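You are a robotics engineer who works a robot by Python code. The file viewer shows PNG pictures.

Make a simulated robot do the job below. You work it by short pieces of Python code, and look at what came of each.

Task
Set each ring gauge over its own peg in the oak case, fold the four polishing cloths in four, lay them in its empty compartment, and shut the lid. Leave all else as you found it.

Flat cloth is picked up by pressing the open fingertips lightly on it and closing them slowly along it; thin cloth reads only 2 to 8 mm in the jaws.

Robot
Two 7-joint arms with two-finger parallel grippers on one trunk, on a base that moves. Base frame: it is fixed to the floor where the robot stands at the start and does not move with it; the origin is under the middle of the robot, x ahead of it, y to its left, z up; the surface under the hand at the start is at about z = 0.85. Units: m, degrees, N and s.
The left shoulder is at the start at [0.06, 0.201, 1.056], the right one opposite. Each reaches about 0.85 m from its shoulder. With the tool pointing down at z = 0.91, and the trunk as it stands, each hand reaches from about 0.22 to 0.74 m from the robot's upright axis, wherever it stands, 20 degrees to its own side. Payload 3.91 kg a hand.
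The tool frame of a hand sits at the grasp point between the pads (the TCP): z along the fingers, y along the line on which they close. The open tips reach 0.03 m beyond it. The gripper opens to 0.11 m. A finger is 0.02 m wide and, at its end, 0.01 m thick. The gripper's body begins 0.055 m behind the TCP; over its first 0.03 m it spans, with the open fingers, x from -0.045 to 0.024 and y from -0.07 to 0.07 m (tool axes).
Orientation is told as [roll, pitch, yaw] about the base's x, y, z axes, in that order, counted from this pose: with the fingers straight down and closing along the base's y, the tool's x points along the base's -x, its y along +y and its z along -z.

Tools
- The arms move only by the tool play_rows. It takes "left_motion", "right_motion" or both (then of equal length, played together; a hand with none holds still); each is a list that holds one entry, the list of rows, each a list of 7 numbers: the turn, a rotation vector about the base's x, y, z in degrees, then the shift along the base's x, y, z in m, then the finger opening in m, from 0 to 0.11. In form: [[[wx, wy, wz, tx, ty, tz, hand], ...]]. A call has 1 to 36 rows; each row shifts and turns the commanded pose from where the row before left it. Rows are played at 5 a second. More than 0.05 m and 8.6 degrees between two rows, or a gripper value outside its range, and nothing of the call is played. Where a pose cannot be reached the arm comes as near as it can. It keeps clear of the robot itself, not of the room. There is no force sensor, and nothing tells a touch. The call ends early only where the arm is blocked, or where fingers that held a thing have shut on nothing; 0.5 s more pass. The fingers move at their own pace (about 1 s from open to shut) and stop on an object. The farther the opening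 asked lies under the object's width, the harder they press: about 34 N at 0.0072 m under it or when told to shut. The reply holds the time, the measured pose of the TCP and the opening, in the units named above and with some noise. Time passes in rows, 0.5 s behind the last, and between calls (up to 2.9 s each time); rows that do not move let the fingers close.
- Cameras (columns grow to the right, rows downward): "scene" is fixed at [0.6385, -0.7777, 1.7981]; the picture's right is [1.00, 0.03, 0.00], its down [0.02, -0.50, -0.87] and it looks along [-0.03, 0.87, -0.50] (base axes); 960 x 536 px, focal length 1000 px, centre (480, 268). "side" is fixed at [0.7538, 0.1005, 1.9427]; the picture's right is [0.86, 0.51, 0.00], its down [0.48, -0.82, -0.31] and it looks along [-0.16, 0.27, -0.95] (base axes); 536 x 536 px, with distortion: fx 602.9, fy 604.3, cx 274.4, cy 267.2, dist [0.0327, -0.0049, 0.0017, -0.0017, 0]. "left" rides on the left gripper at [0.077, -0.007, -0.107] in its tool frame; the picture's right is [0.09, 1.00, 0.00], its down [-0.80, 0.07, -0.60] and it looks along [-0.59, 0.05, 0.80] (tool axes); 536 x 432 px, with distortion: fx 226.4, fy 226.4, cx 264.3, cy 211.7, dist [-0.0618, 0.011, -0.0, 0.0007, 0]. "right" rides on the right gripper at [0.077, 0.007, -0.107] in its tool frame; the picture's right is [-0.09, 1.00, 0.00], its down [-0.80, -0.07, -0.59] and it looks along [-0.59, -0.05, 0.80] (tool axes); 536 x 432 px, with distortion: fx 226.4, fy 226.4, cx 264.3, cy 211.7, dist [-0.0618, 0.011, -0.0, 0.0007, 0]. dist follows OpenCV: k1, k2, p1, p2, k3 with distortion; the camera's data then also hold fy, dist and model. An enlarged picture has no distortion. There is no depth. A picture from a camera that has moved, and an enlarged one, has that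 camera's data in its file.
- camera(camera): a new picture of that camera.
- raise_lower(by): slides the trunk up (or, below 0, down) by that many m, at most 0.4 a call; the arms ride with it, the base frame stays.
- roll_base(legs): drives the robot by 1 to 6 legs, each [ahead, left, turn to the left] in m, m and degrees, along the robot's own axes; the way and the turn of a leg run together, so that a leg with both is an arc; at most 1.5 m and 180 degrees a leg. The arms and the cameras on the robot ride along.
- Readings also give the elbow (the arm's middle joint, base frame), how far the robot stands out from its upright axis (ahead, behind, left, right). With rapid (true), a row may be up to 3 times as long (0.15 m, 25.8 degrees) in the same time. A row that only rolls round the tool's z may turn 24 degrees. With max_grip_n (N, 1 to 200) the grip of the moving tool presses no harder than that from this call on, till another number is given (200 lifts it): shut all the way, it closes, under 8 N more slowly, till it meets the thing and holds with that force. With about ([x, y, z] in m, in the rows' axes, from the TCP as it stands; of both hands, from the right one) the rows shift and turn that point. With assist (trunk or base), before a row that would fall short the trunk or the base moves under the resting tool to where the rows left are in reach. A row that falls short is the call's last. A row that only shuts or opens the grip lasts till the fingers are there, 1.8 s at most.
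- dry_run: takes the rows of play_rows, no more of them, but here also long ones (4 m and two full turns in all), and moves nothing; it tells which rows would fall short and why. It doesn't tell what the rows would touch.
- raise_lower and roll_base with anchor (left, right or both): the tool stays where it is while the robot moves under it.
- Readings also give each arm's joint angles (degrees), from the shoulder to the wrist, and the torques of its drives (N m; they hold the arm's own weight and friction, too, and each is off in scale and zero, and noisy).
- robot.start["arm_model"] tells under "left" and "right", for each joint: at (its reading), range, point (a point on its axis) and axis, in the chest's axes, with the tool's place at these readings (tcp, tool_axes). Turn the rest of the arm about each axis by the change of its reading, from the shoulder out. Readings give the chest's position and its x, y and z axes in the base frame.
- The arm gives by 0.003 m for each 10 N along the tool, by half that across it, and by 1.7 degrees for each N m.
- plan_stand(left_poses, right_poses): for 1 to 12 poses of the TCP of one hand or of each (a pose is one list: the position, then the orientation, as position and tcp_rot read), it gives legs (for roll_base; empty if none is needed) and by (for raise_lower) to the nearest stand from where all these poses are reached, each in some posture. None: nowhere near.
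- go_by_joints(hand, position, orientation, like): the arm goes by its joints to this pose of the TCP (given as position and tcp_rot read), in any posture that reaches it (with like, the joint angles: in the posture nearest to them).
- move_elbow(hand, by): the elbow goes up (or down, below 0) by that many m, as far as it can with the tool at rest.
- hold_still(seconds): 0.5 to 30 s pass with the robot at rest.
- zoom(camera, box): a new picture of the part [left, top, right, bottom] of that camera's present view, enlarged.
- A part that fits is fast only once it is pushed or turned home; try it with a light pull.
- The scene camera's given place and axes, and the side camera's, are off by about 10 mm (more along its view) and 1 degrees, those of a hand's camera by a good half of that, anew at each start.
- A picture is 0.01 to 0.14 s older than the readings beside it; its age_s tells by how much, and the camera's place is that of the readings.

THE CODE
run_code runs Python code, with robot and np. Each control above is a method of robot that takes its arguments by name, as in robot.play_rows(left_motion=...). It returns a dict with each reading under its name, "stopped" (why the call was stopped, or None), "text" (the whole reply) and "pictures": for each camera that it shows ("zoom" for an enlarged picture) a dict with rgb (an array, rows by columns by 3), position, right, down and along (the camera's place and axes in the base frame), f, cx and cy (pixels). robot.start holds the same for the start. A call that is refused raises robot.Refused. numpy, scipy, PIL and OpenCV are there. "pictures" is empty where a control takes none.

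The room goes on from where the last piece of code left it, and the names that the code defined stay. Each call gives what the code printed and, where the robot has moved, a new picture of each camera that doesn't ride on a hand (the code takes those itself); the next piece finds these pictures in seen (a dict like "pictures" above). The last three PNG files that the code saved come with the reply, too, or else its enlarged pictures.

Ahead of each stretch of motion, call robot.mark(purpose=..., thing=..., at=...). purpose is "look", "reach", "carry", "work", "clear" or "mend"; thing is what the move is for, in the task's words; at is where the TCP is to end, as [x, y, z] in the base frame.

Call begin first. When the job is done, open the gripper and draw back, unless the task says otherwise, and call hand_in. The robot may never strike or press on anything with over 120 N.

Request:
begin()

```text
The code runs in /workdir/runs/start0.
time: 0.0
left_position: [0.3494, 0.2774, 1.2995]
left_tcp_rot: [-0.1, 0.1, 0.0]
left_opening: 0.1098
left_joint angles: [-89.4, 15.9, -97.8, 68.1, -4.4, 111.0, -10.0]
left_joint torques: [-2.42, 1.99, 0.13, -5.33, 0.03, 0.05, 0.01]
left_elbow: [0.061, 0.226, 1.393]
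right_position: [0.3772, 0.002, 1.231]
right_tcp_rot: [0.0, 0.1, 0.0]
right_opening: 0.1098
right_joint angles: [-50.3, 24.4, -7.5, 69.5, -11.6, 100.1, 42.5]
right_joint torques: [-3.23, -9.08, 1.17, -6.12, -0.01, 0.04, -0.03]
right_elbow: [0.149, -0.206, 1.382]
trunk travel left (down, up): [-0.5, 0.09]
robot x, y, heading: [0.0001, 0.0, -0.0]
stands out: [0.43, 0.29, 0.35, 0.3]
chest position: [0.0013, 0.0005, 1.056]
chest axes: [[1.0, 0.0, -0.0012], [0.0, 1.0, -0.0005], [0.0012, 0.0005, 1.0]]
at 0 s; pictures: scene, side
```

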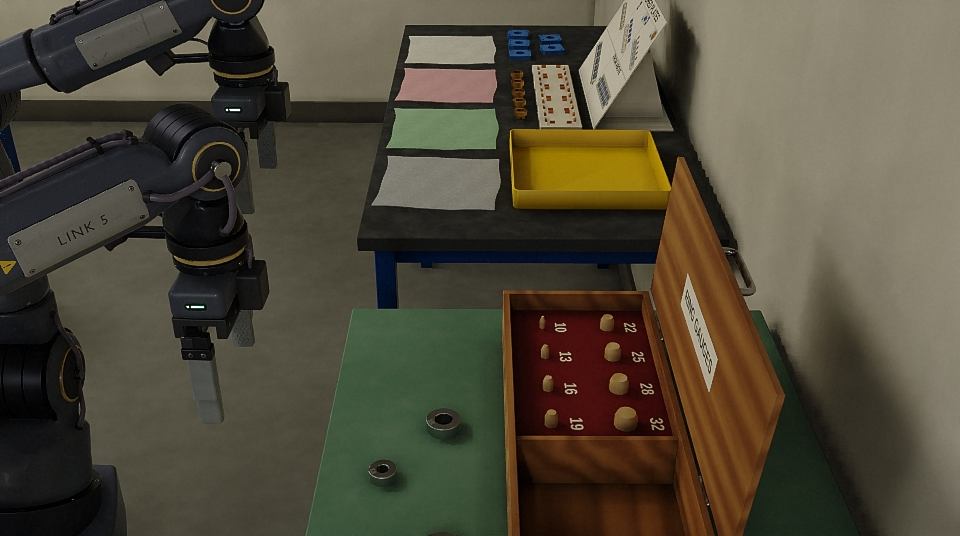

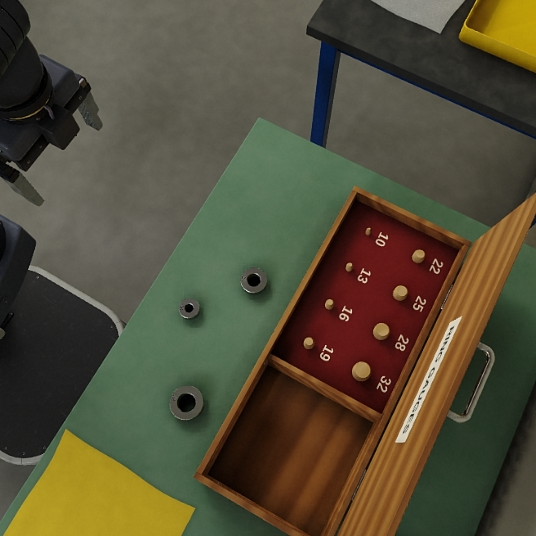

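```python
from PIL import Image
import json
print(robot.start.keys())
print(robot.start['arm_model'])
def save(p,name,scale=1):
    im=Image.fromarray(np.asarray(p['rgb']).astype(np.uint8))
    if scale!=1: im=im.resize((int(im.width*scale),int(im.height*scale)),Image.LANCZOS)
    im.save(name)
for c in ['left','right']:
    r=robot.camera(camera=c)
    p=r['pictures'][c]
    print({k:v for k,v in p.items() if k!='rgb'})
    save(p,c+'.png',2)
print(r['text'])
for c in ['scene','side']:
    print({k:v for k,v in robot.start['pictures'][c].items() if k!='rgb'})
```

```text
dict_keys(['stopped', 'text', 'time', 'left_position', 'left_tcp_rot', 'left_opening', 'left_joint angles', 'left_joint torques', 'left_elbow', 'right_position', 'right_tcp_rot', 'right_opening', 'right_joint angles', 'right_joint torques', 'right_elbow', 'trunk travel left (down, up)', 'robot x, y, heading', 'stands out', 'chest position', 'chest axes', 'pictures', 'arm_model'])
{'left': {'at': [-89.38, 15.85, -97.81, 68.14, -4.4, 111.02, -9.99], 'range': [[-129.0, 129.0], [-84.0, 118.0], [-147.0, 147.0], [2.0, 152.0], [-164.0, 164.0], [-115.0, 115.0], [-172.0, 172.0]], 'point': [[0.0589, 0.1458, -0.1508], [0.0587, 0.2009, 0.0004], [0.0589, 0.2083, 0.1015], [0.0593, 0.2255, 0.3375], [0.151, 0.2417, 0.3734], [0.3459, 0.2761, 0.4498], [0.346, 0.2761, 0.3798]], 'axis': [[-0.0012, 0.3424, 0.9396], [1.0, 0.0101, -0.0025], [-0.0017, -0.0728, -0.9974], [-0.1461, 0.9867, -0.0718], [-0.9188, -0.1622, -0.3599], [-0.1738, 0.9848, -0.0002], [-0.0013, 0.0, 1.0]], 'slides': [False, False, False, False, False, False, False], 'tcp': [0.3462, 0.2761, 0.2448], 'tool_axes': [[-1.0, -0.0002, -0.0013], [-0.0002, 1.0, 0.0], [0.0013, 0.0, -1.0]]}, 'right': {'at': [-50.32, 24.39, -7.49, 69.46, -11.56, 100.06, 42.48], 'range':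 [[-129.0, 129.0], [-84.0, 118.0], [-147.0, 147.0], [2.0, 152.0], [-164.0, 164.0], [-115.0, 115.0], [-172.0, 172.0]], 'point': [[0.0589, -0.1467, -0.151], [0.0587, -0.2019, 0.0002], [0.0853, -0.2034, 0.098], [0.1474, -0.2067, 0.3263], [0.2199, -0.1404, 0.3439], [0.374, 0.0007, 0.3812], [0.3741, 0.0007, 0.3112]], 'axis': [[0.0012, 0.3434, -0.9392], [-0.7699, 0.5997, 0.2183], [0.2625, -0.0142, 0.9648], [-0.6875, 0.6989, 0.1973], [0.7262, 0.6647, 0.1758], [-0.6752, 0.7376, 0.0], [0.0009, 0.0008, -1.0]], 'slides': [False, False, False, False, False, False, False], 'tcp': [0.3742, 0.0008, 0.1762], 'tool_axes': [[-1.0, 0.0001, -0.0009], [0.0001, 1.0, 0.0008], [0.0009, 0.0008, -1.0]]}}
{'position': array([0.2729, 0.2716, 1.4064]), 'right': array([-0.088 ,  0.9961, -0.0011]), 'down': array([0.8019, 0.0715, 0.5933]), 'along': array([ 0.5911,  0.0514, -0.805 ]), 'f': 226.4, 'cx': 264.3, 'cy': 211.7, 'fy': 226.4, 'dist': array([-0.0618,  0.011 , -0.    ,  0.0007,  0.    ]), 'model': 'radial', 'age_s': 0.031}
{'position': array([0.3002, 0.0095, 1.3388]), 'right': array([ 8.850e-02,  9.961e-01, -4.000e-04]), 'down': array([ 0.8019, -0.0711,  0.5933]), 'along': array([ 0.5908, -0.0528, -0.8051]), 'f': 226.4, 'cx': 264.3, 'cy': 211.7, 'fy': 226.4, 'dist': array([-0.0618,  0.011 , -0.    ,  0.0007,  0.    ]), 'model': 'radial', 'age_s': 0.02}
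taken
{'position': array([ 0.6385, -0.7777,  1.7981]), 'right': array([0.9995, 0.033 , 0.    ]), 'down': array([ 0.0165, -0.4984, -0.8668]), 'along': array([-0.0286,  0.8663, -0.4987]), 'f': 1000.2, 'cx': 480.0, 'cy': 268.0, 'age_s': 0.057}
{'position': array([0.7538, 0.1005, 1.9427]), 'right': array([0.8602, 0.5099, 0.    ]), 'down': array([ 0.4841, -0.8167, -0.3139]), 'along': array([-0.1601,  0.27  , -0.9494]), 'f': 602.9, 'cx': 274.4, 'cy': 267.2, 'fy': 604.3, 'dist': array([ 0.0327, -0.0049,  0.0017, -0.0017,  0.    ]), 'model': 'radial', 'age_s': 0.075}
at 0 s; pictures: left.png, right.png
```

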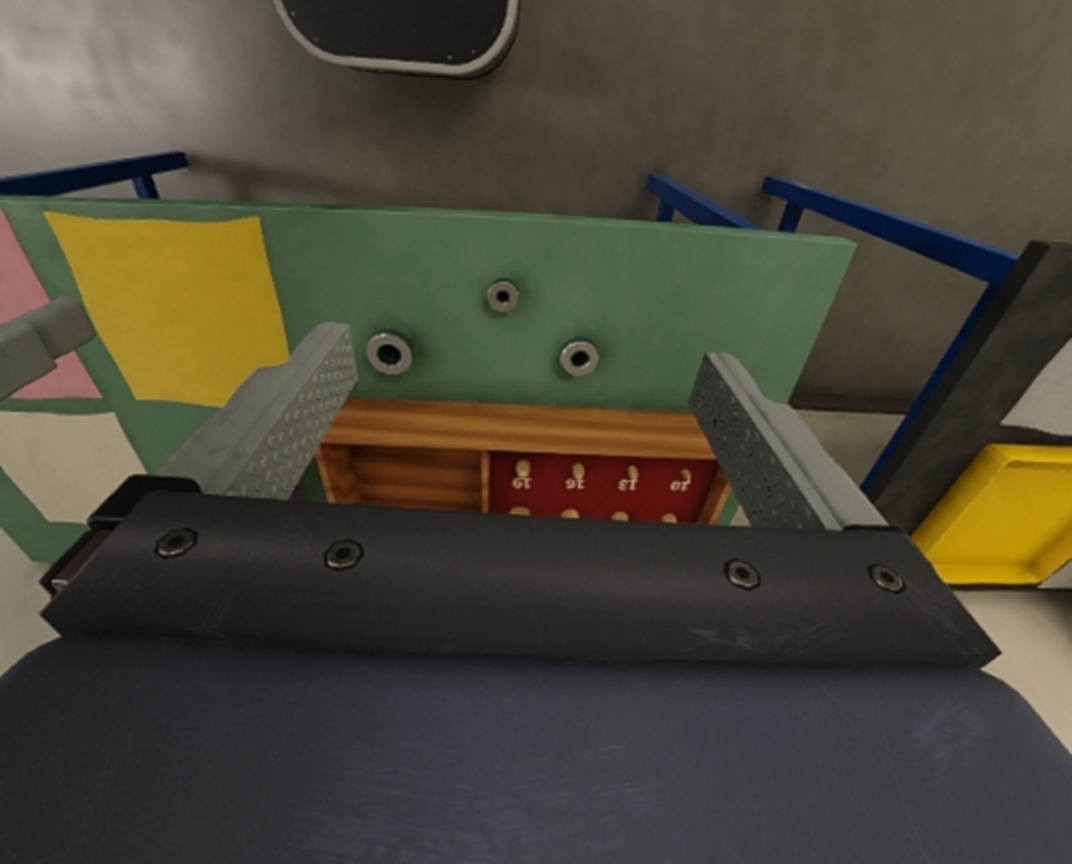

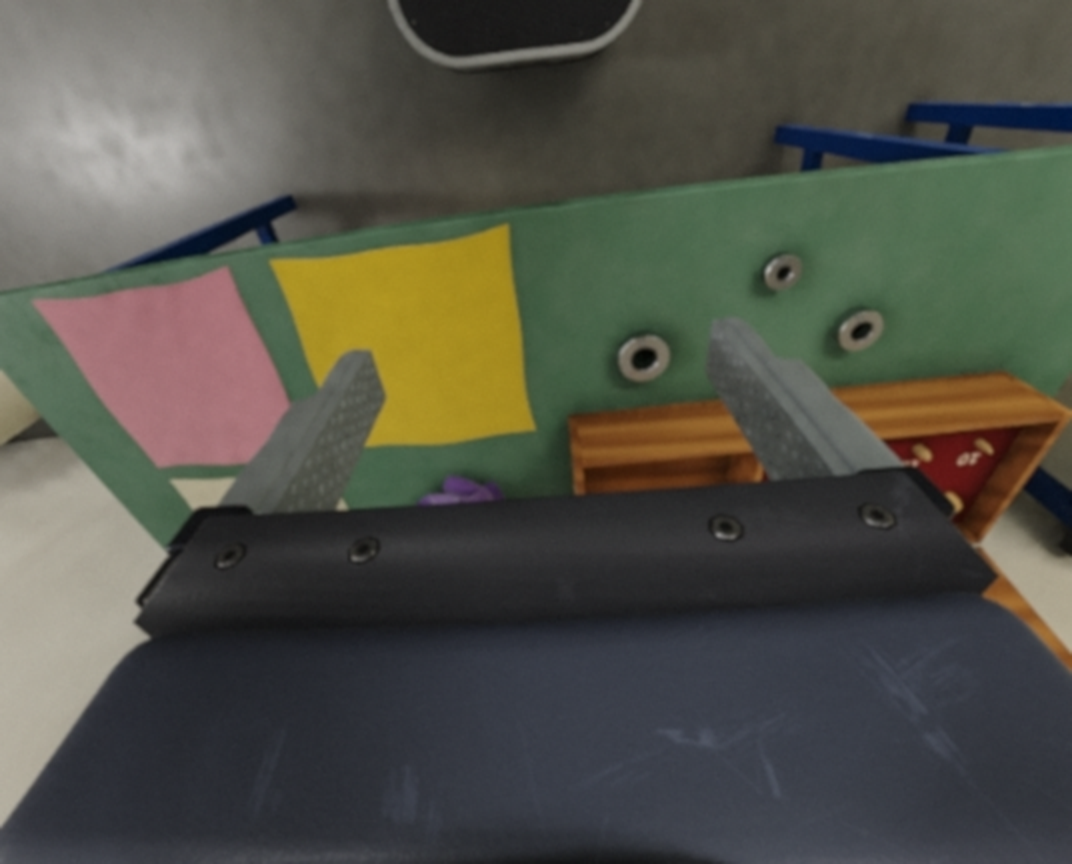

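```python
r=robot.zoom(camera='scene',box=[480,0,720,140]); save(r['pictures']['zoom'],'z1.png'); print(r['pictures']['zoom']['rgb'].shape)
r=robot.zoom(camera='scene',box=[360,10,600,220]); save(r['pictures']['zoom'],'z2.png')
r=robot.zoom(camera='scene',box=[340,270,800,536]); save(r['pictures']['zoom'],'z3.png')
print({k:v for k,v in r['pictures']['zoom'].items() if k!='rgb'})
```

```text
(536, 960, 3)
{'position': array([ 0.6385, -0.7777,  1.7981]), 'right': array([0.9995, 0.033 , 0.    ]), 'down': array([ 0.0165, -0.4984, -0.8668]), 'along': array([-0.0286,  0.8663, -0.4987]), 'f': 2015.4, 'cx': 298.6, 'cy': -4.0, 'age_s': 0.057}
at 0 s; pictures: z1.png, z2.png, z3.png
```

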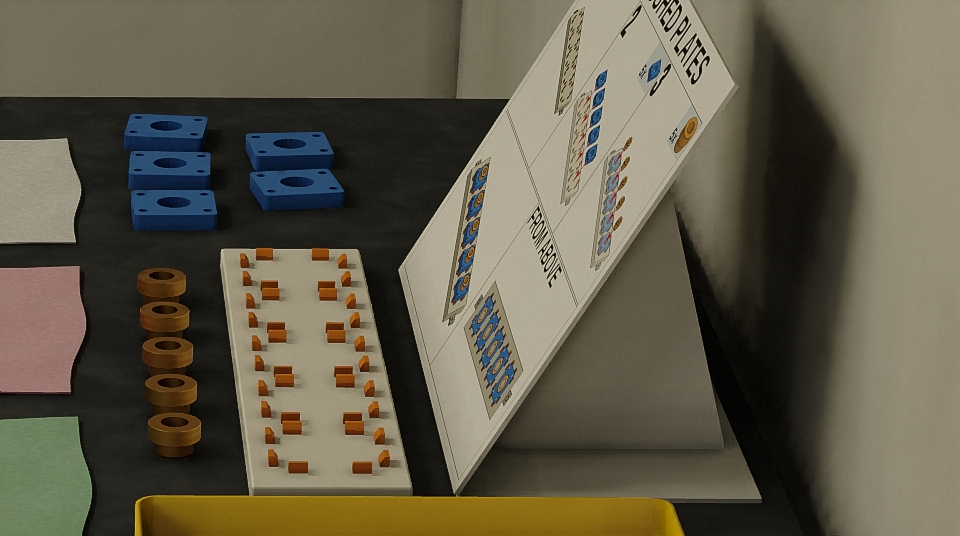

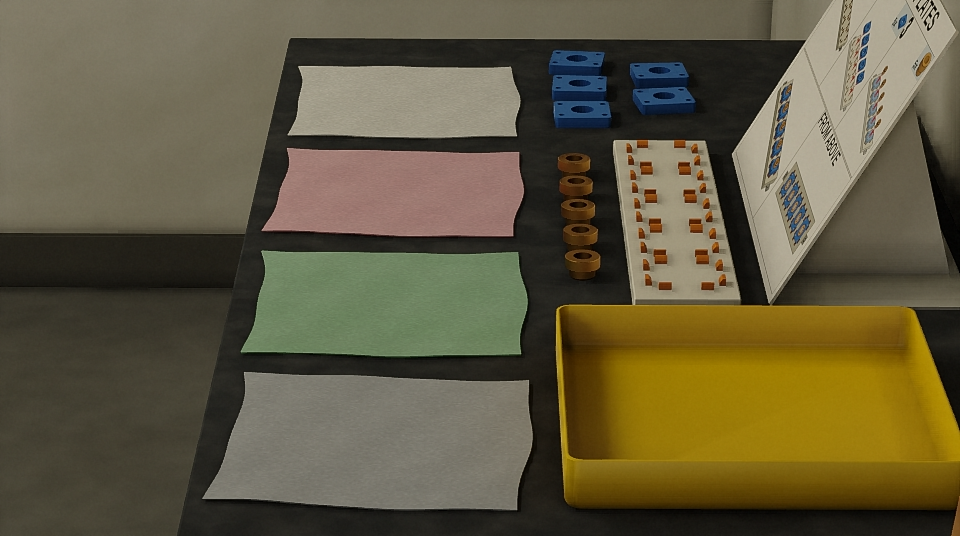

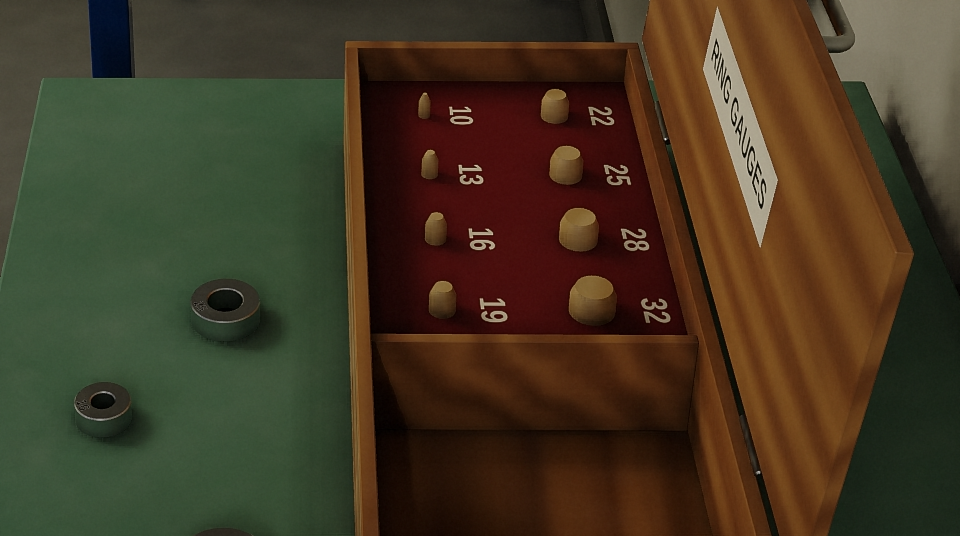

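```python
r=robot.zoom(camera='side',box=[150,250,300,440]); save(r['pictures']['zoom'],'z1.png',2); print(r['pictures']['zoom']['rgb'].shape)
r=robot.zoom(camera='right',box=[140,200,300,300]); save(r['pictures']['zoom'],'z2.png',2)
r=robot.zoom(camera='left',box=[0,80,200,300]); save(r['pictures']['zoom'],'z3.png',2)
```

```text
(536, 536, 3)
at 0 s; pictures: z1.png, z2.png, z3.png
```

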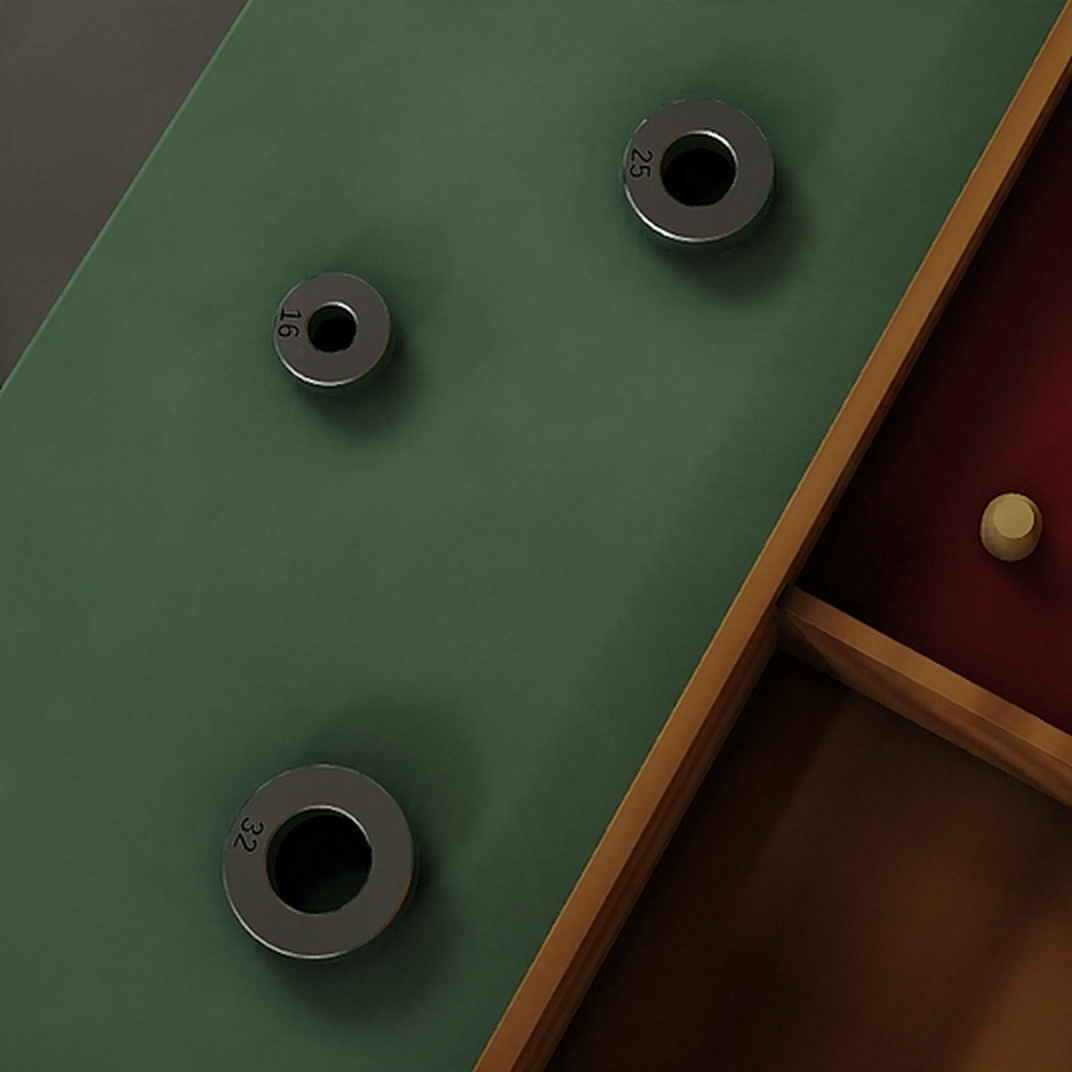

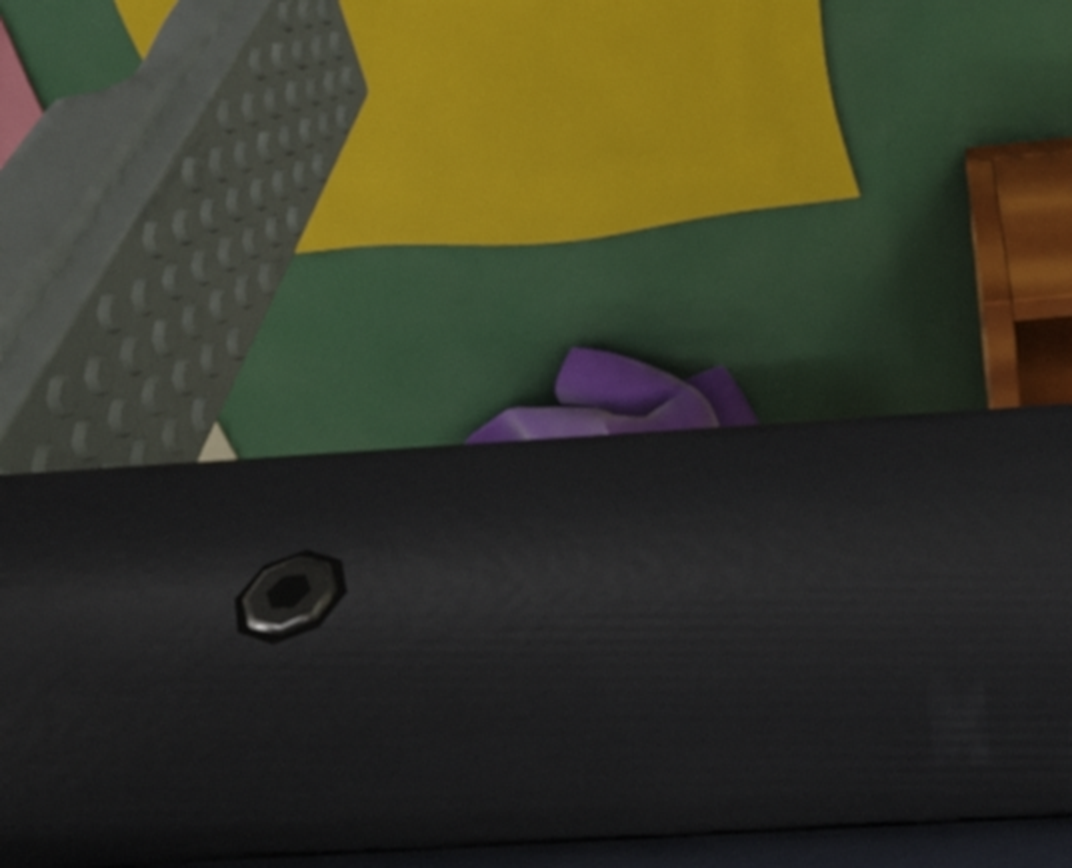

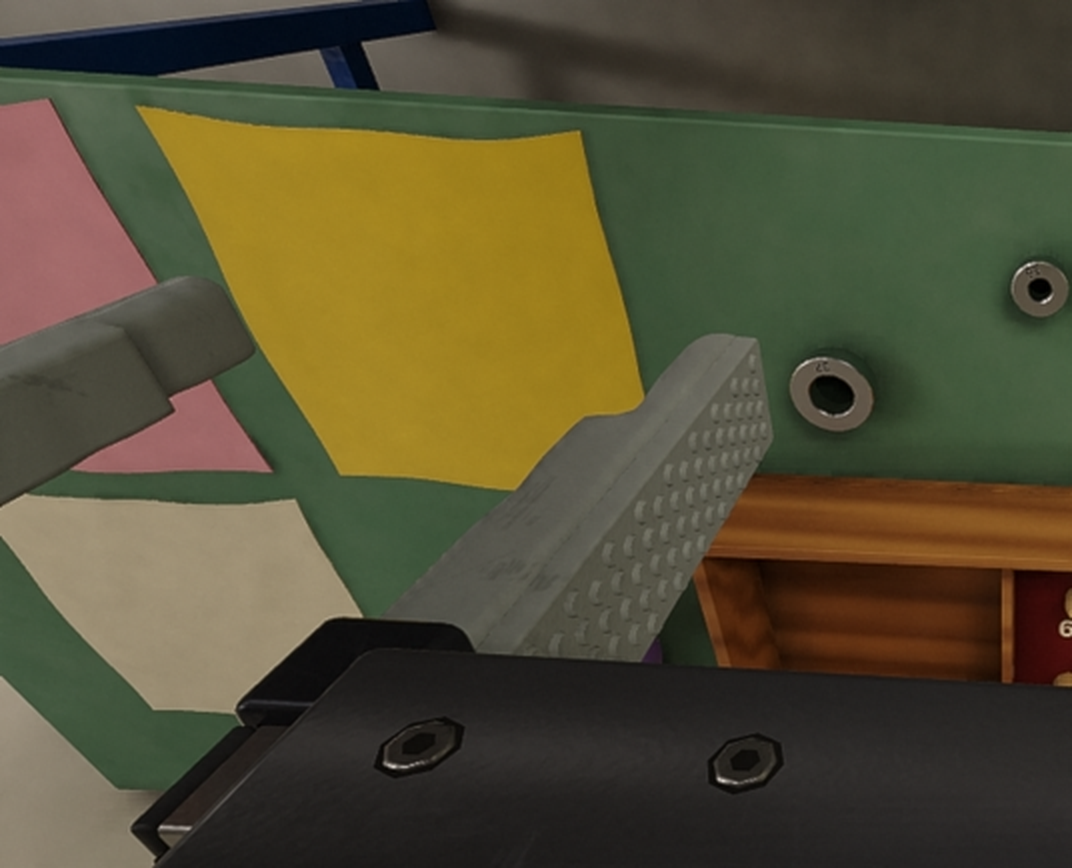

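```python
import cv2
from scipy.spatial.transform import Rotation as Rot
from scipy.optimize import least_squares
np.set_printoptions(precision=4,suppress=True,linewidth=150)
def camK(p):
    return np.array([[p['f'],0,p['cx']],[0,p.get('fy',p['f']),p['cy']],[0,0,1.]])
def camD(p): return np.array(p.get('dist',[0,0,0,0,0]),float)
def camR(p):
    M=np.array([p['right'],p['down'],p['along']],float)
    u,s,vt=np.linalg.svd(M); return u@vt
def ray(p,uv):
    uv=np.array(uv,float).reshape(-1,1,2)
    n=cv2.undistortPointsIter(uv,camK(p),camD(p),None,None,(cv2.TERM_CRITERIA_COUNT|cv2.TERM_CRITERIA_EPS,50,1e-9)).reshape(-1,2)
    d=np.c_[n,np.ones(len(n))]@camR(p)
    return d/np.linalg.norm(d,axis=1,keepdims=True)
def onz(p,uv,z):
    d=ray(p,uv); o=np.array(p['position'])
    P=o+d*((z-o[2])/d[:,2:3])
    return P[0] if np.array(uv).ndim==1 else P
def proj(p,P):
    P=np.array(P,float); one=P.ndim==1
    Q=(P.reshape(-1,3)-np.array(p['position']))@camR(p).T
    uv,_=cv2.projectPoints(Q.reshape(-1,1,3),np.zeros(3),np.zeros(3),camK(p),camD(p))
    uv=uv.reshape(-1,2); return uv[0] if one else uv
def tri(obs):
    A=np.zeros((3,3));b=np.zeros(3)
    for p,uv in obs:
        d=ray(p,uv)[0];M=np.eye(3)-np.outer(d,d);A+=M;b+=M@np.array(p['position'])
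    X=np.linalg.solve(A,b)
    return X,[np.round(proj(p,X)-uv,1).tolist() for p,uv in obs]
S0=robot.start['pictures']['scene'];D0=robot.start['pictures']['side']
L0=robot.camera(camera='left')['pictures']['left'];R0=robot.camera(camera='right')['pictures']['right']
print('25',tri([(S0,(443,419)),(D0,(253.5,280)),(L0,(289.5,179)),(R0,(430,166))]))
print('16',tri([(S0,(382,469)),(D0,(189,308)),(L0,(251,148.5)),(R0,(391,136.5))]))
print('32',tri([(D0,(186,402.5)),(L0,(194.5,177.5)),(R0,(321.5,179.5))]))
print('corner',tri([(S0,(353,309)),(D0,(260,117)),(L0,(428,121))]))
print('yel1',tri([(D0,(66,430)),(L0,(130,108.5)),(R0,(254.5,112))]))
print('yel2',tri([(D0,(195,508)),(R0,(267.5,215))]))
print('case corners',tri([(S0,(503,291)),(D0,(356,187))]),tri([(S0,(649,292)),(D0,(471,243))]))
def topview(p,z,x0,x1,y0,y1,res=0.001):
    # picture: up = +x, left = +y
    xs=np.arange(x1,x0,-res);ys=np.arange(y1,y0,-res)
    X,Y=np.meshgrid(xs,ys,indexing='ij')
    P=np.c_[X.ravel(),Y.ravel(),np.full(X.size,z)]
    Q=(P-np.array(p['position']))@camR(p).T
    a=Q[:,0]/Q[:,2];b=Q[:,1]/Q[:,2];r2=a*a+b*b;k=camD(p)
    rad=1+k[0]*r2+k[1]*r2**2+k[4]*r2**3
    ad=a*rad+2*k[2]*a*b+k[3]*(r2+2*a*a);bd=b*rad+k[2]*(r2+2*b*b)+2*k[3]*a*b
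    K=camK(p);u=K[0,0]*ad+K[0,2];v=K[1,1]*bd+K[1,2]
    bad=(Q[:,2]<0.01)|(r2>4);u[bad]=-10;v[bad]=-10
    return cv2.remap(np.asarray(p['rgb']).astype(np.uint8),u.reshape(X.shape).astype(np.float32),v.reshape(X.shape).astype(np.float32),cv2.INTER_CUBIC)
def grid(im,x0,x1,y0,y1,res=0.001,step=0.05):
    im=im.copy();ov=im.copy()
    for x in np.arange(np.ceil(x0/step)*step,x1,step):
        r=int(round((x1-x)/res));cv2.line(ov,(0,r),(im.shape[1],r),(255,255,255),1)
    for y in np.arange(np.ceil(y0/step)*step,y1,step):
        c=int(round((y1-y)/res));cv2.line(ov,(c,0),(c,im.shape[0]),(255,255,255),1)
    im=cv2.addWeighted(ov,0.25,im,0.75,0)
    for x in np.arange(np.ceil(x0/step)*step,x1,step):
        r=int(round((x1-x)/res));cv2.putText(im,'%.2f'%x,(2,r-2),cv2.FONT_HERSHEY_SIMPLEX,0.4,(0,255,255),1)
    for y in np.arange(np.ceil(y0/step)*step,y1,step):
        c=int(round((y1-y)/res));cv2.putText(im,'%.2f'%y,(c+2,12),cv2.FONT_HERSHEY_SIMPLEX,0.4,(0,255,255),1)
    return im
def tv(p,name,z,x0,x1,y0,y1,res=0.001,step=0.05):
    im=grid(topview(p,z,x0,x1,y0,y1,res),x0,x1,y0,y1,res,step);Image.fromarray(im).save(name)
tv(L0,'a.png',0.85,0.3,1.1,-0.8,0.8,0.0013);tv(R0,'b.png',0.85,0.3,1.1,-0.8,0.8,0.0013);tv(D0,'c.png',0.85,0.3,1.1,-0.8,0.8,0.0013)
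```

```text
25 (array([0.5479, 0.3635, 0.8811]), [[0.5, 4.0], [-2.4, -2.6], [0.8, 0.3], [-0.2, 2.4]])
16 (array([0.4736, 0.2582, 0.8791]), [[2.0, 3.1], [-3.0, -2.4], [0.7, -0.3], [-0.1, 2.4]])
32 (array([0.5651, 0.1154, 0.8749]), [[-1.0, -1.2], [1.3, -0.8], [-1.7, 2.0]])
corner (array([0.3752, 0.6679, 0.8723]), [[1.8, 4.1], [-3.5, -2.6], [1.1, 2.7]])
yel1 (array([ 0.4077, -0.0259,  0.8558]), [[-0.8, -2.5], [1.8, -0.2], [-2.8, 2.3]])
yel2 (array([ 0.6712, -0.0179,  0.85  ]), [[0.9, -1.8], [-1.1, 0.2]])
case corners (array([0.6345, 0.5781, 0.9754]), [[2.7, 0.6], [-2.0, -1.5]]) (array([0.8594, 0.5843, 0.9754]), [[-1.2, -0.1], [0.9, 0.6]])
at 0 s; pictures: a.png, b.png, c.png
```

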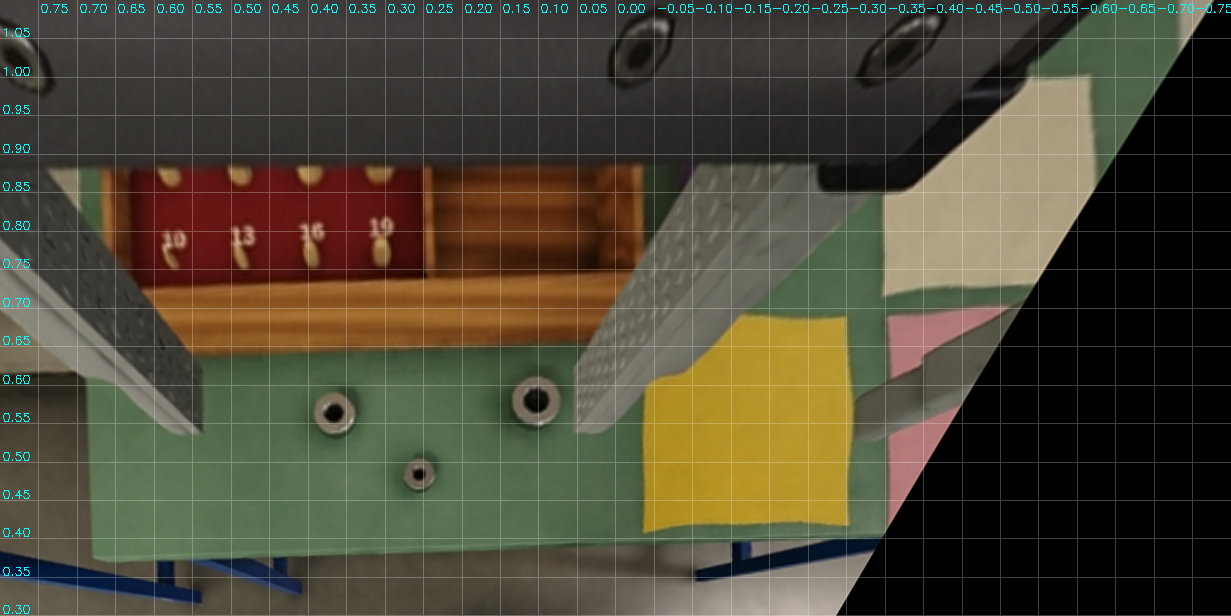

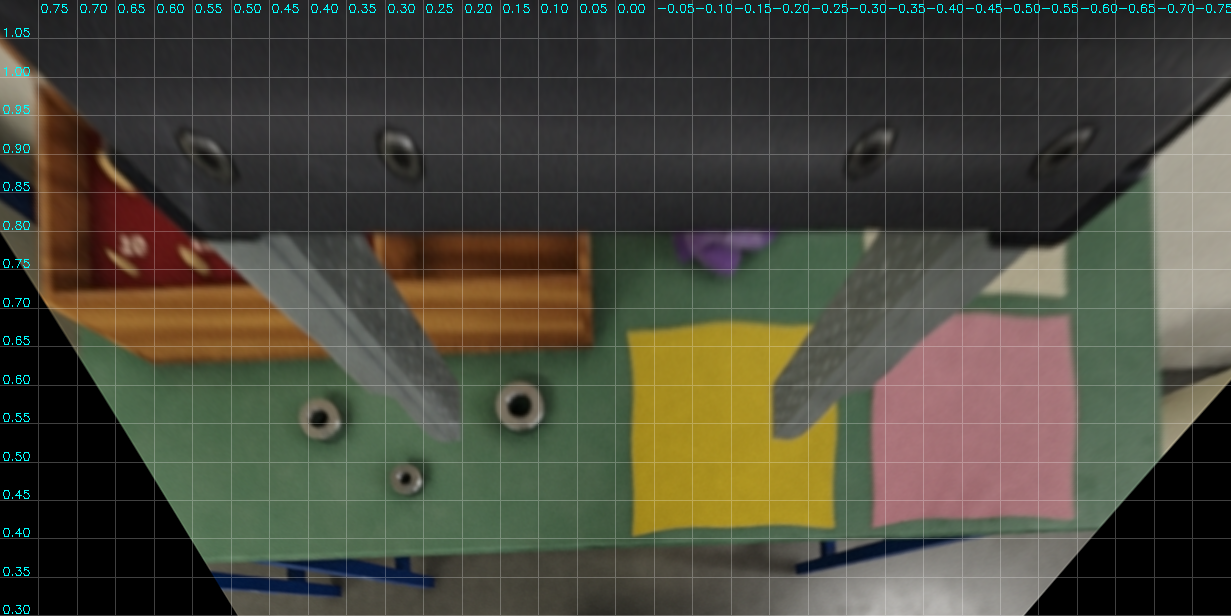

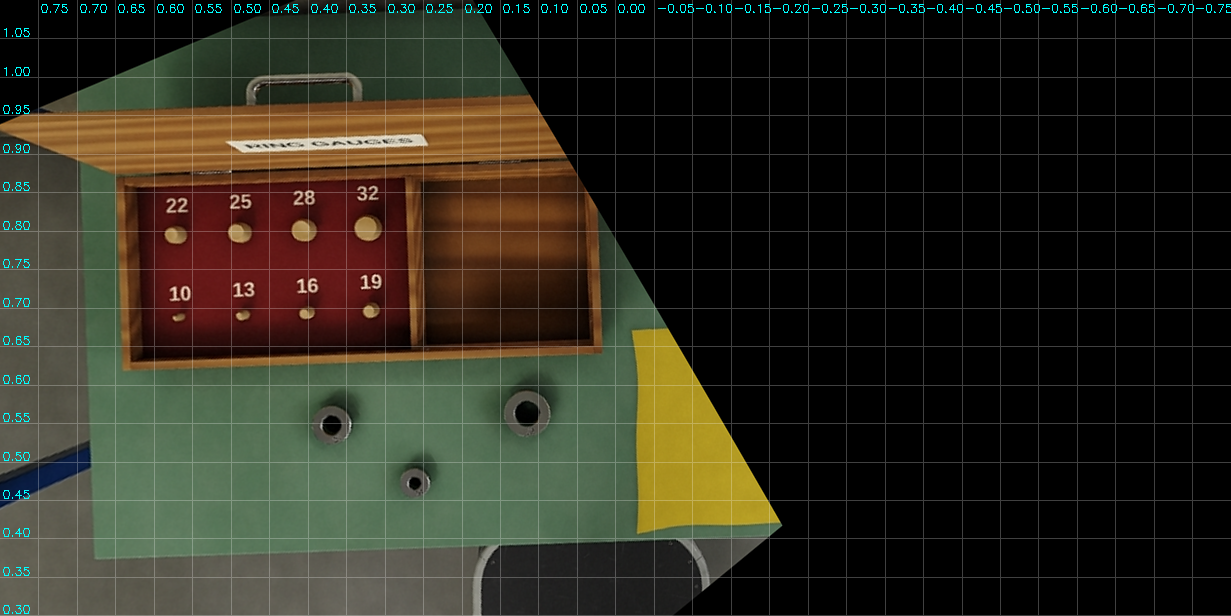

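```python
Z={}
def zm(cam,box,key,scale=1,name=None):
    r=robot.zoom(camera=cam,box=box);p=r['pictures']['zoom'];Z[key]=p
    save(p,name or key+'.png',scale);return p
zm('side',[280,200,450,400],'d_pegs',2)
zm('scene',[490,280,730,450],'s_pegs',1.5)
zm('scene',[350,395,510,500],'s_rings',1.5)
```

```text
at 0 s; pictures: d_pegs.png, s_pegs.png, s_rings.png
```

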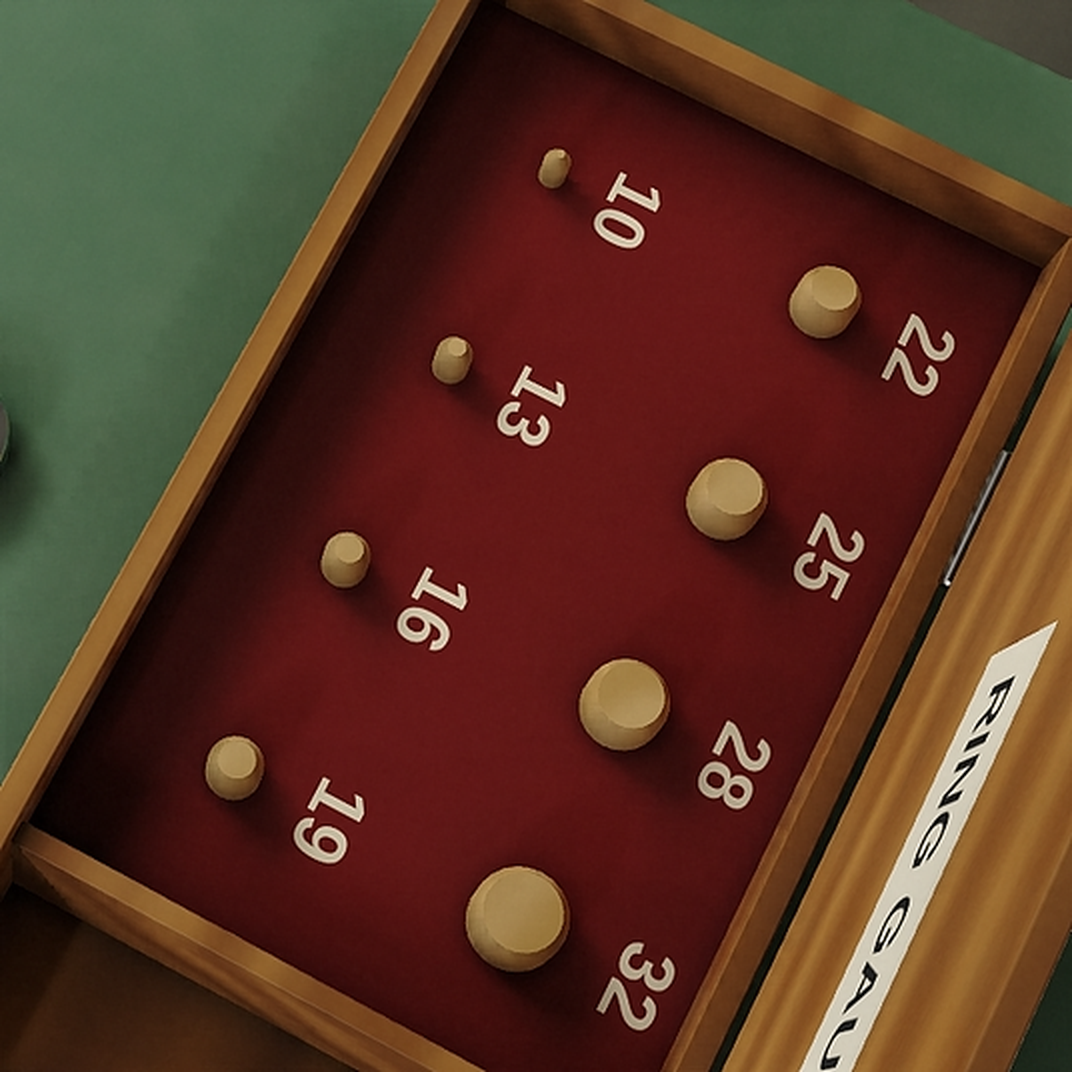

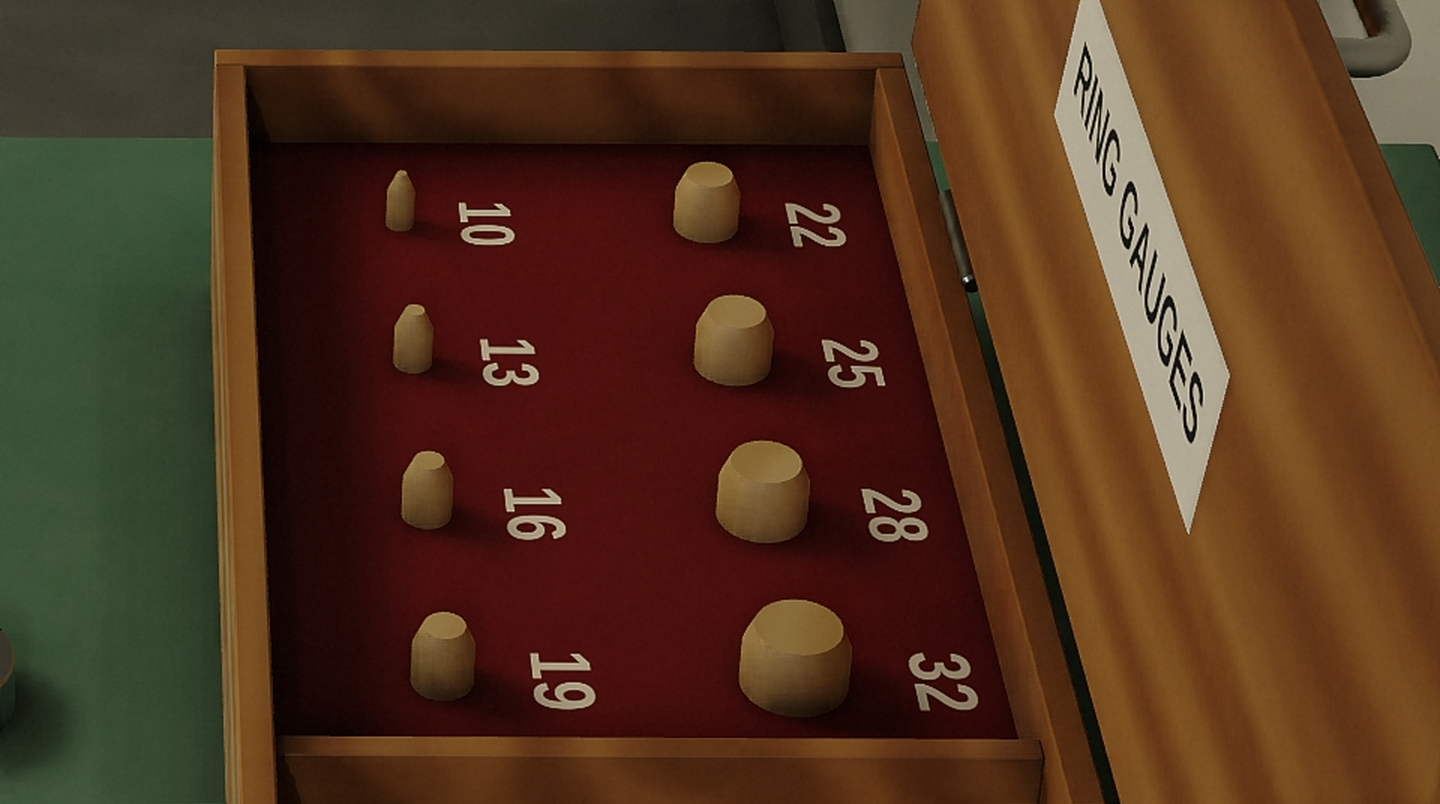

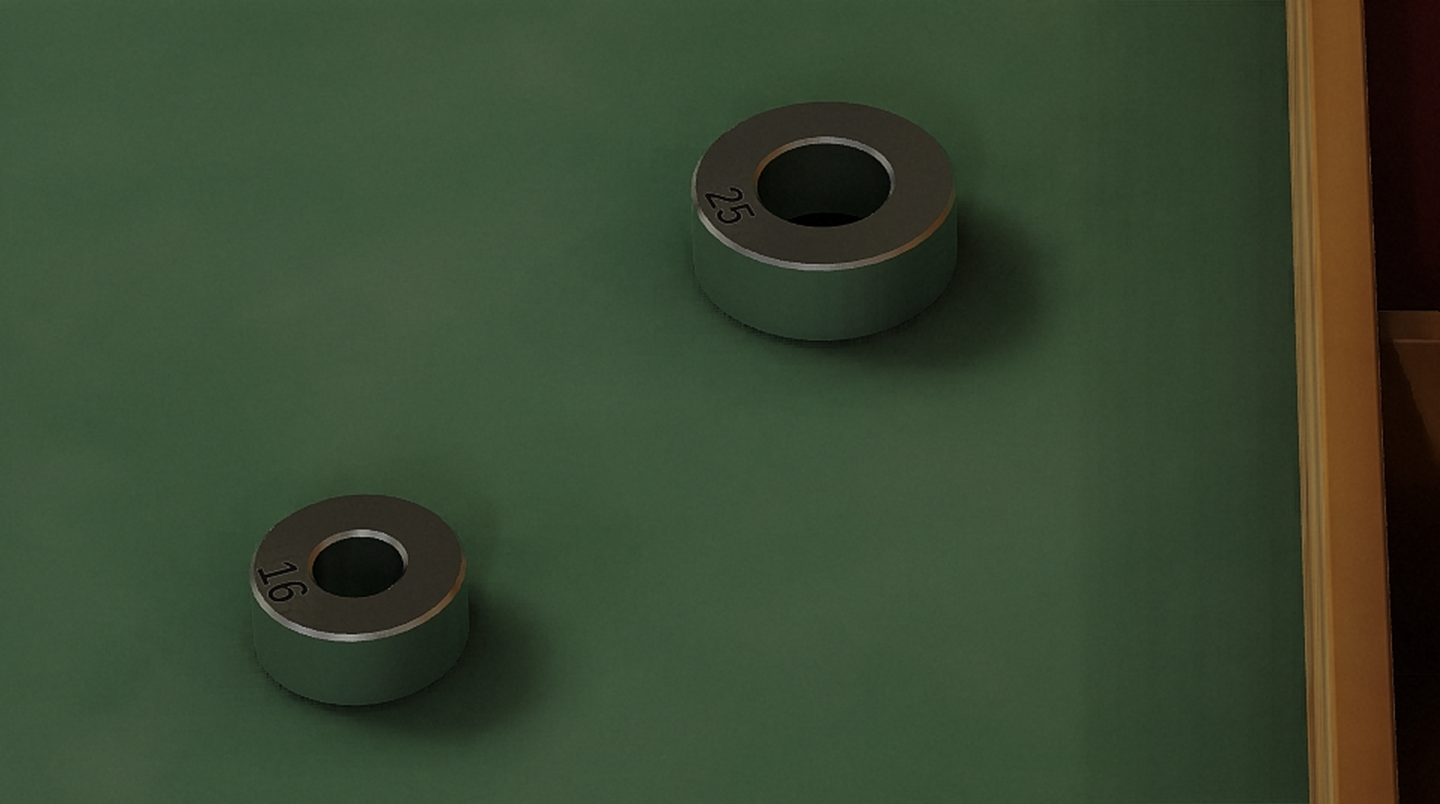

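```python
zm('side',[150,250,300,440],'d_rings',2)
zm('left',[170,125,370,275],'l0a',2)
zm('right',[270,110,530,270],'r0a',2)
zm('scene',[130,100,330,440],'s_fing',1.5)
```

```text
at 0 s; pictures: l0a.png, r0a.png, s_fing.png
```

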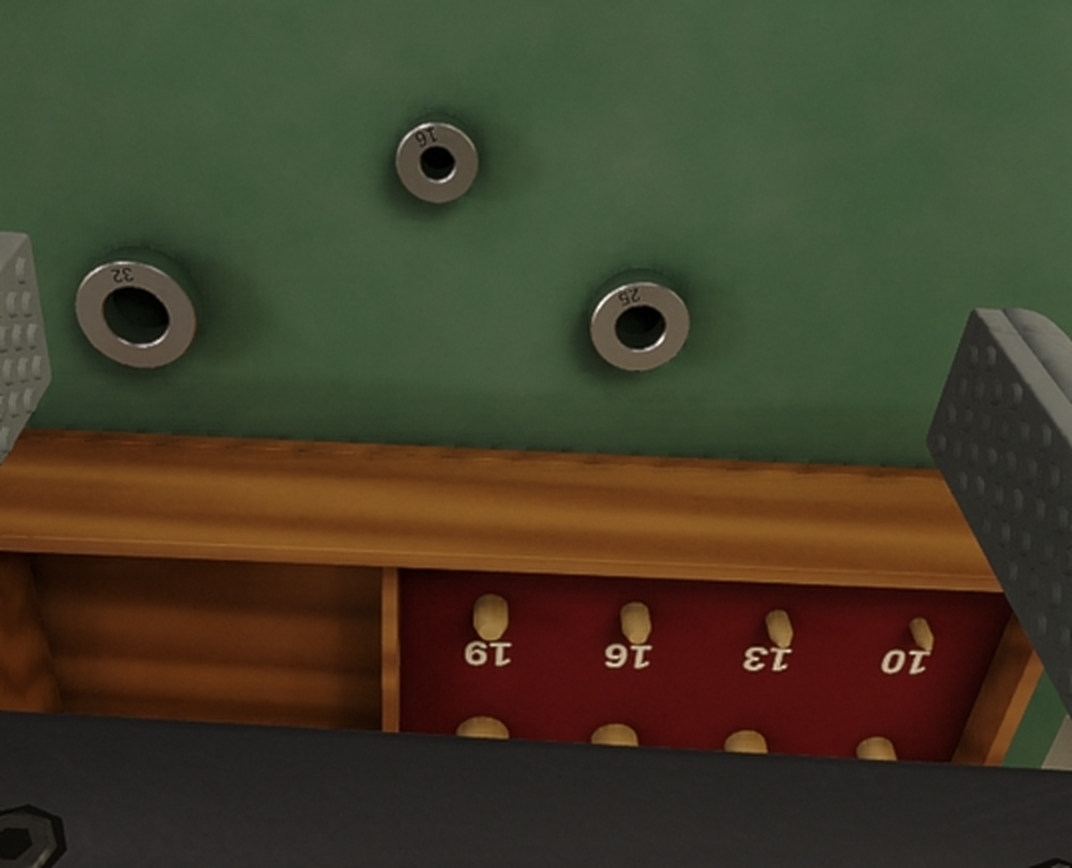

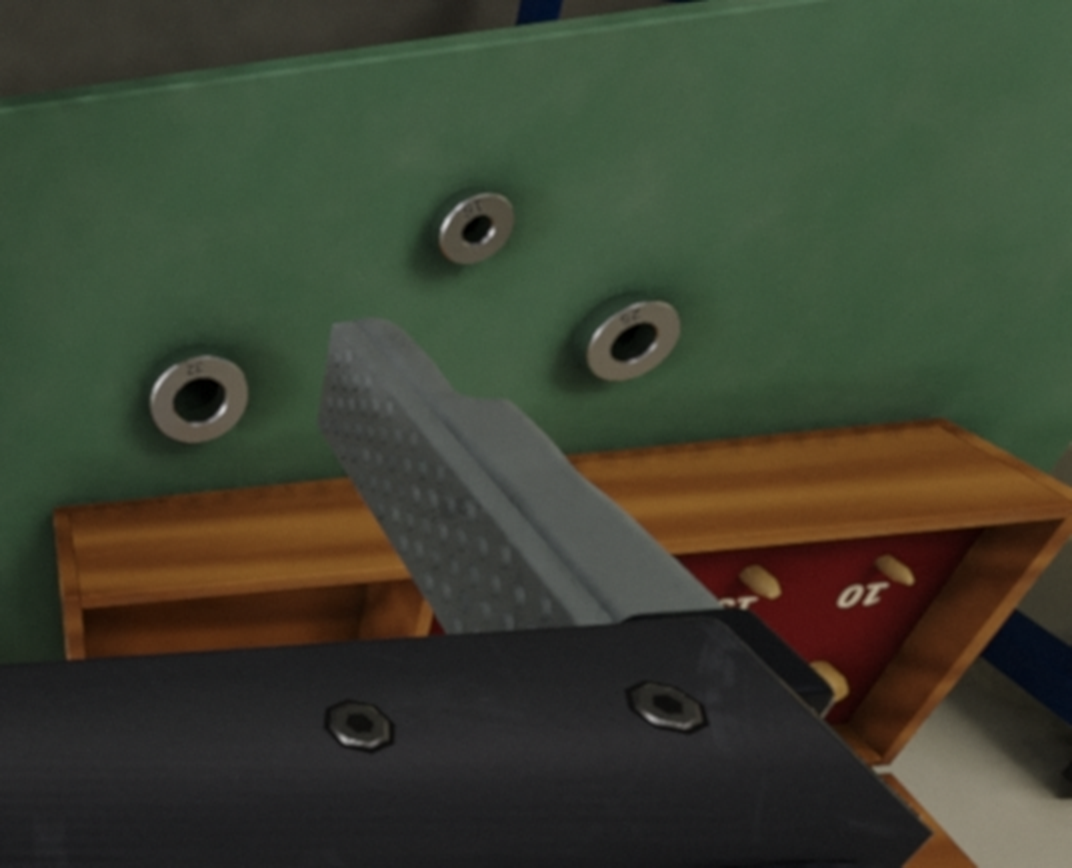

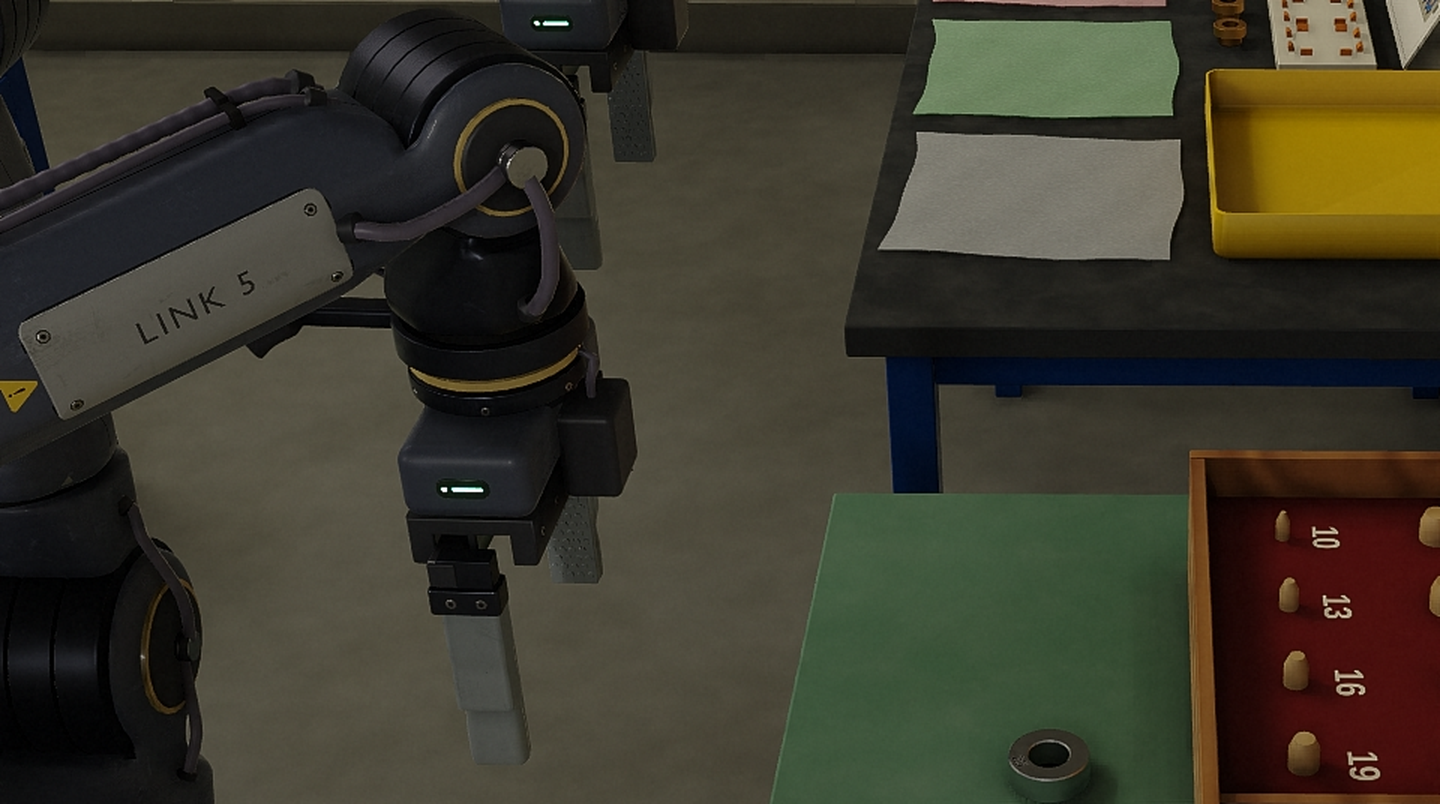

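```python
R_DOWN=np.array([[-1.,0,0],[0,1,0],[0,0,-1]])
def toolR(rpy): return Rot.from_euler('xyz',rpy,degrees=True).as_matrix()@R_DOWN
ST=dict(robot.start)
def pose(h,st=None):
    st=st or ST
    return np.array(st[h+'_position'],float),toolR(st[h+'_tcp_rot'])
def tool2base(h,v,st=None):
    p,R=pose(h,st);return p+R@np.array(v)
def unz(uv,s): return (np.array(uv,float)+0.5)/s-0.5
for key,h,s in [('l0a','left',2),('r0a','right',2),('s_fing','right',1.5),('s_fing','left',1.5)]:
    for sy in (-1,1):
        for sx in (1,-1):
            print(key,h,sx,sy,proj(Z[key],tool2base(h,[0.01*sx,0.0549*sy,0.03]))*s)
zm('left',[140,150,200,210],'l0f1',2);zm('left',[330,160,390,220],'l0f2',2)
zm('side',[0,60,140,220],'d_fing',2)
for key in ['l0f1','l0f2','d_fing']:
    for sy in (-1,1):
        for sx in (1,-1):
            print(key,sx,sy,proj(Z[key],tool2base('left',[0.01*sx,0.0549*sy,0.03]))*2)
```

```text
l0a left 1 -1 [ 62.8657 243.0095]
l0a left -1 -1 [ 82.7081 381.8934]
l0a left 1 1 [931.1098 312.871 ]
l0a left -1 1 [887.7145 441.8316]
r0a right 1 -1 [-337.2229  391.0115]
r0a right -1 -1 [-305.4331  483.9961]
r0a right 1 1 [288.5604 340.294 ]
r0a right -1 1 [275.1233 440.4113]
s_fing right 1 -1 [508.4356 781.8987]
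s_fing right -1 -1 [558.7436 783.0397]
s_fing right 1 1 [574.7202 620.4756]
s_fing right -1 1 [620.409 621.424]
s_fing left 1 -1 [582.493 303.027]
s_fing left -1 -1 [623.7691 303.7289]
s_fing left 1 1 [632.0845 205.7006]
s_fing left -1 1 [670.1959 206.3046]
l0f1 1 -1 [701.4124 208.8777]
l0f1 -1 -1 [754.7487 582.1954]
l0f1 1 1 [3035.2388  396.6643]
l0f1 -1 1 [2918.5928  743.3082]
l0f2 1 -1 [-2035.873     61.8428]
l0f2 -1 -1 [-1982.2996   436.82  ]
l0f2 1 1 [308.3279 250.4641]
l0f2 -1 1 [191.1634 598.649 ]
d_fing 1 -1 [225.4203 898.3901]
d_fing -1 -1 [313.5737 949.8833]
d_fing 1 1 [584.6608 443.1237]
d_fing -1 1 [670.8647 490.7232]
at 0 s; pictures: l0f1.png, l0f2.png, d_fing.png
```

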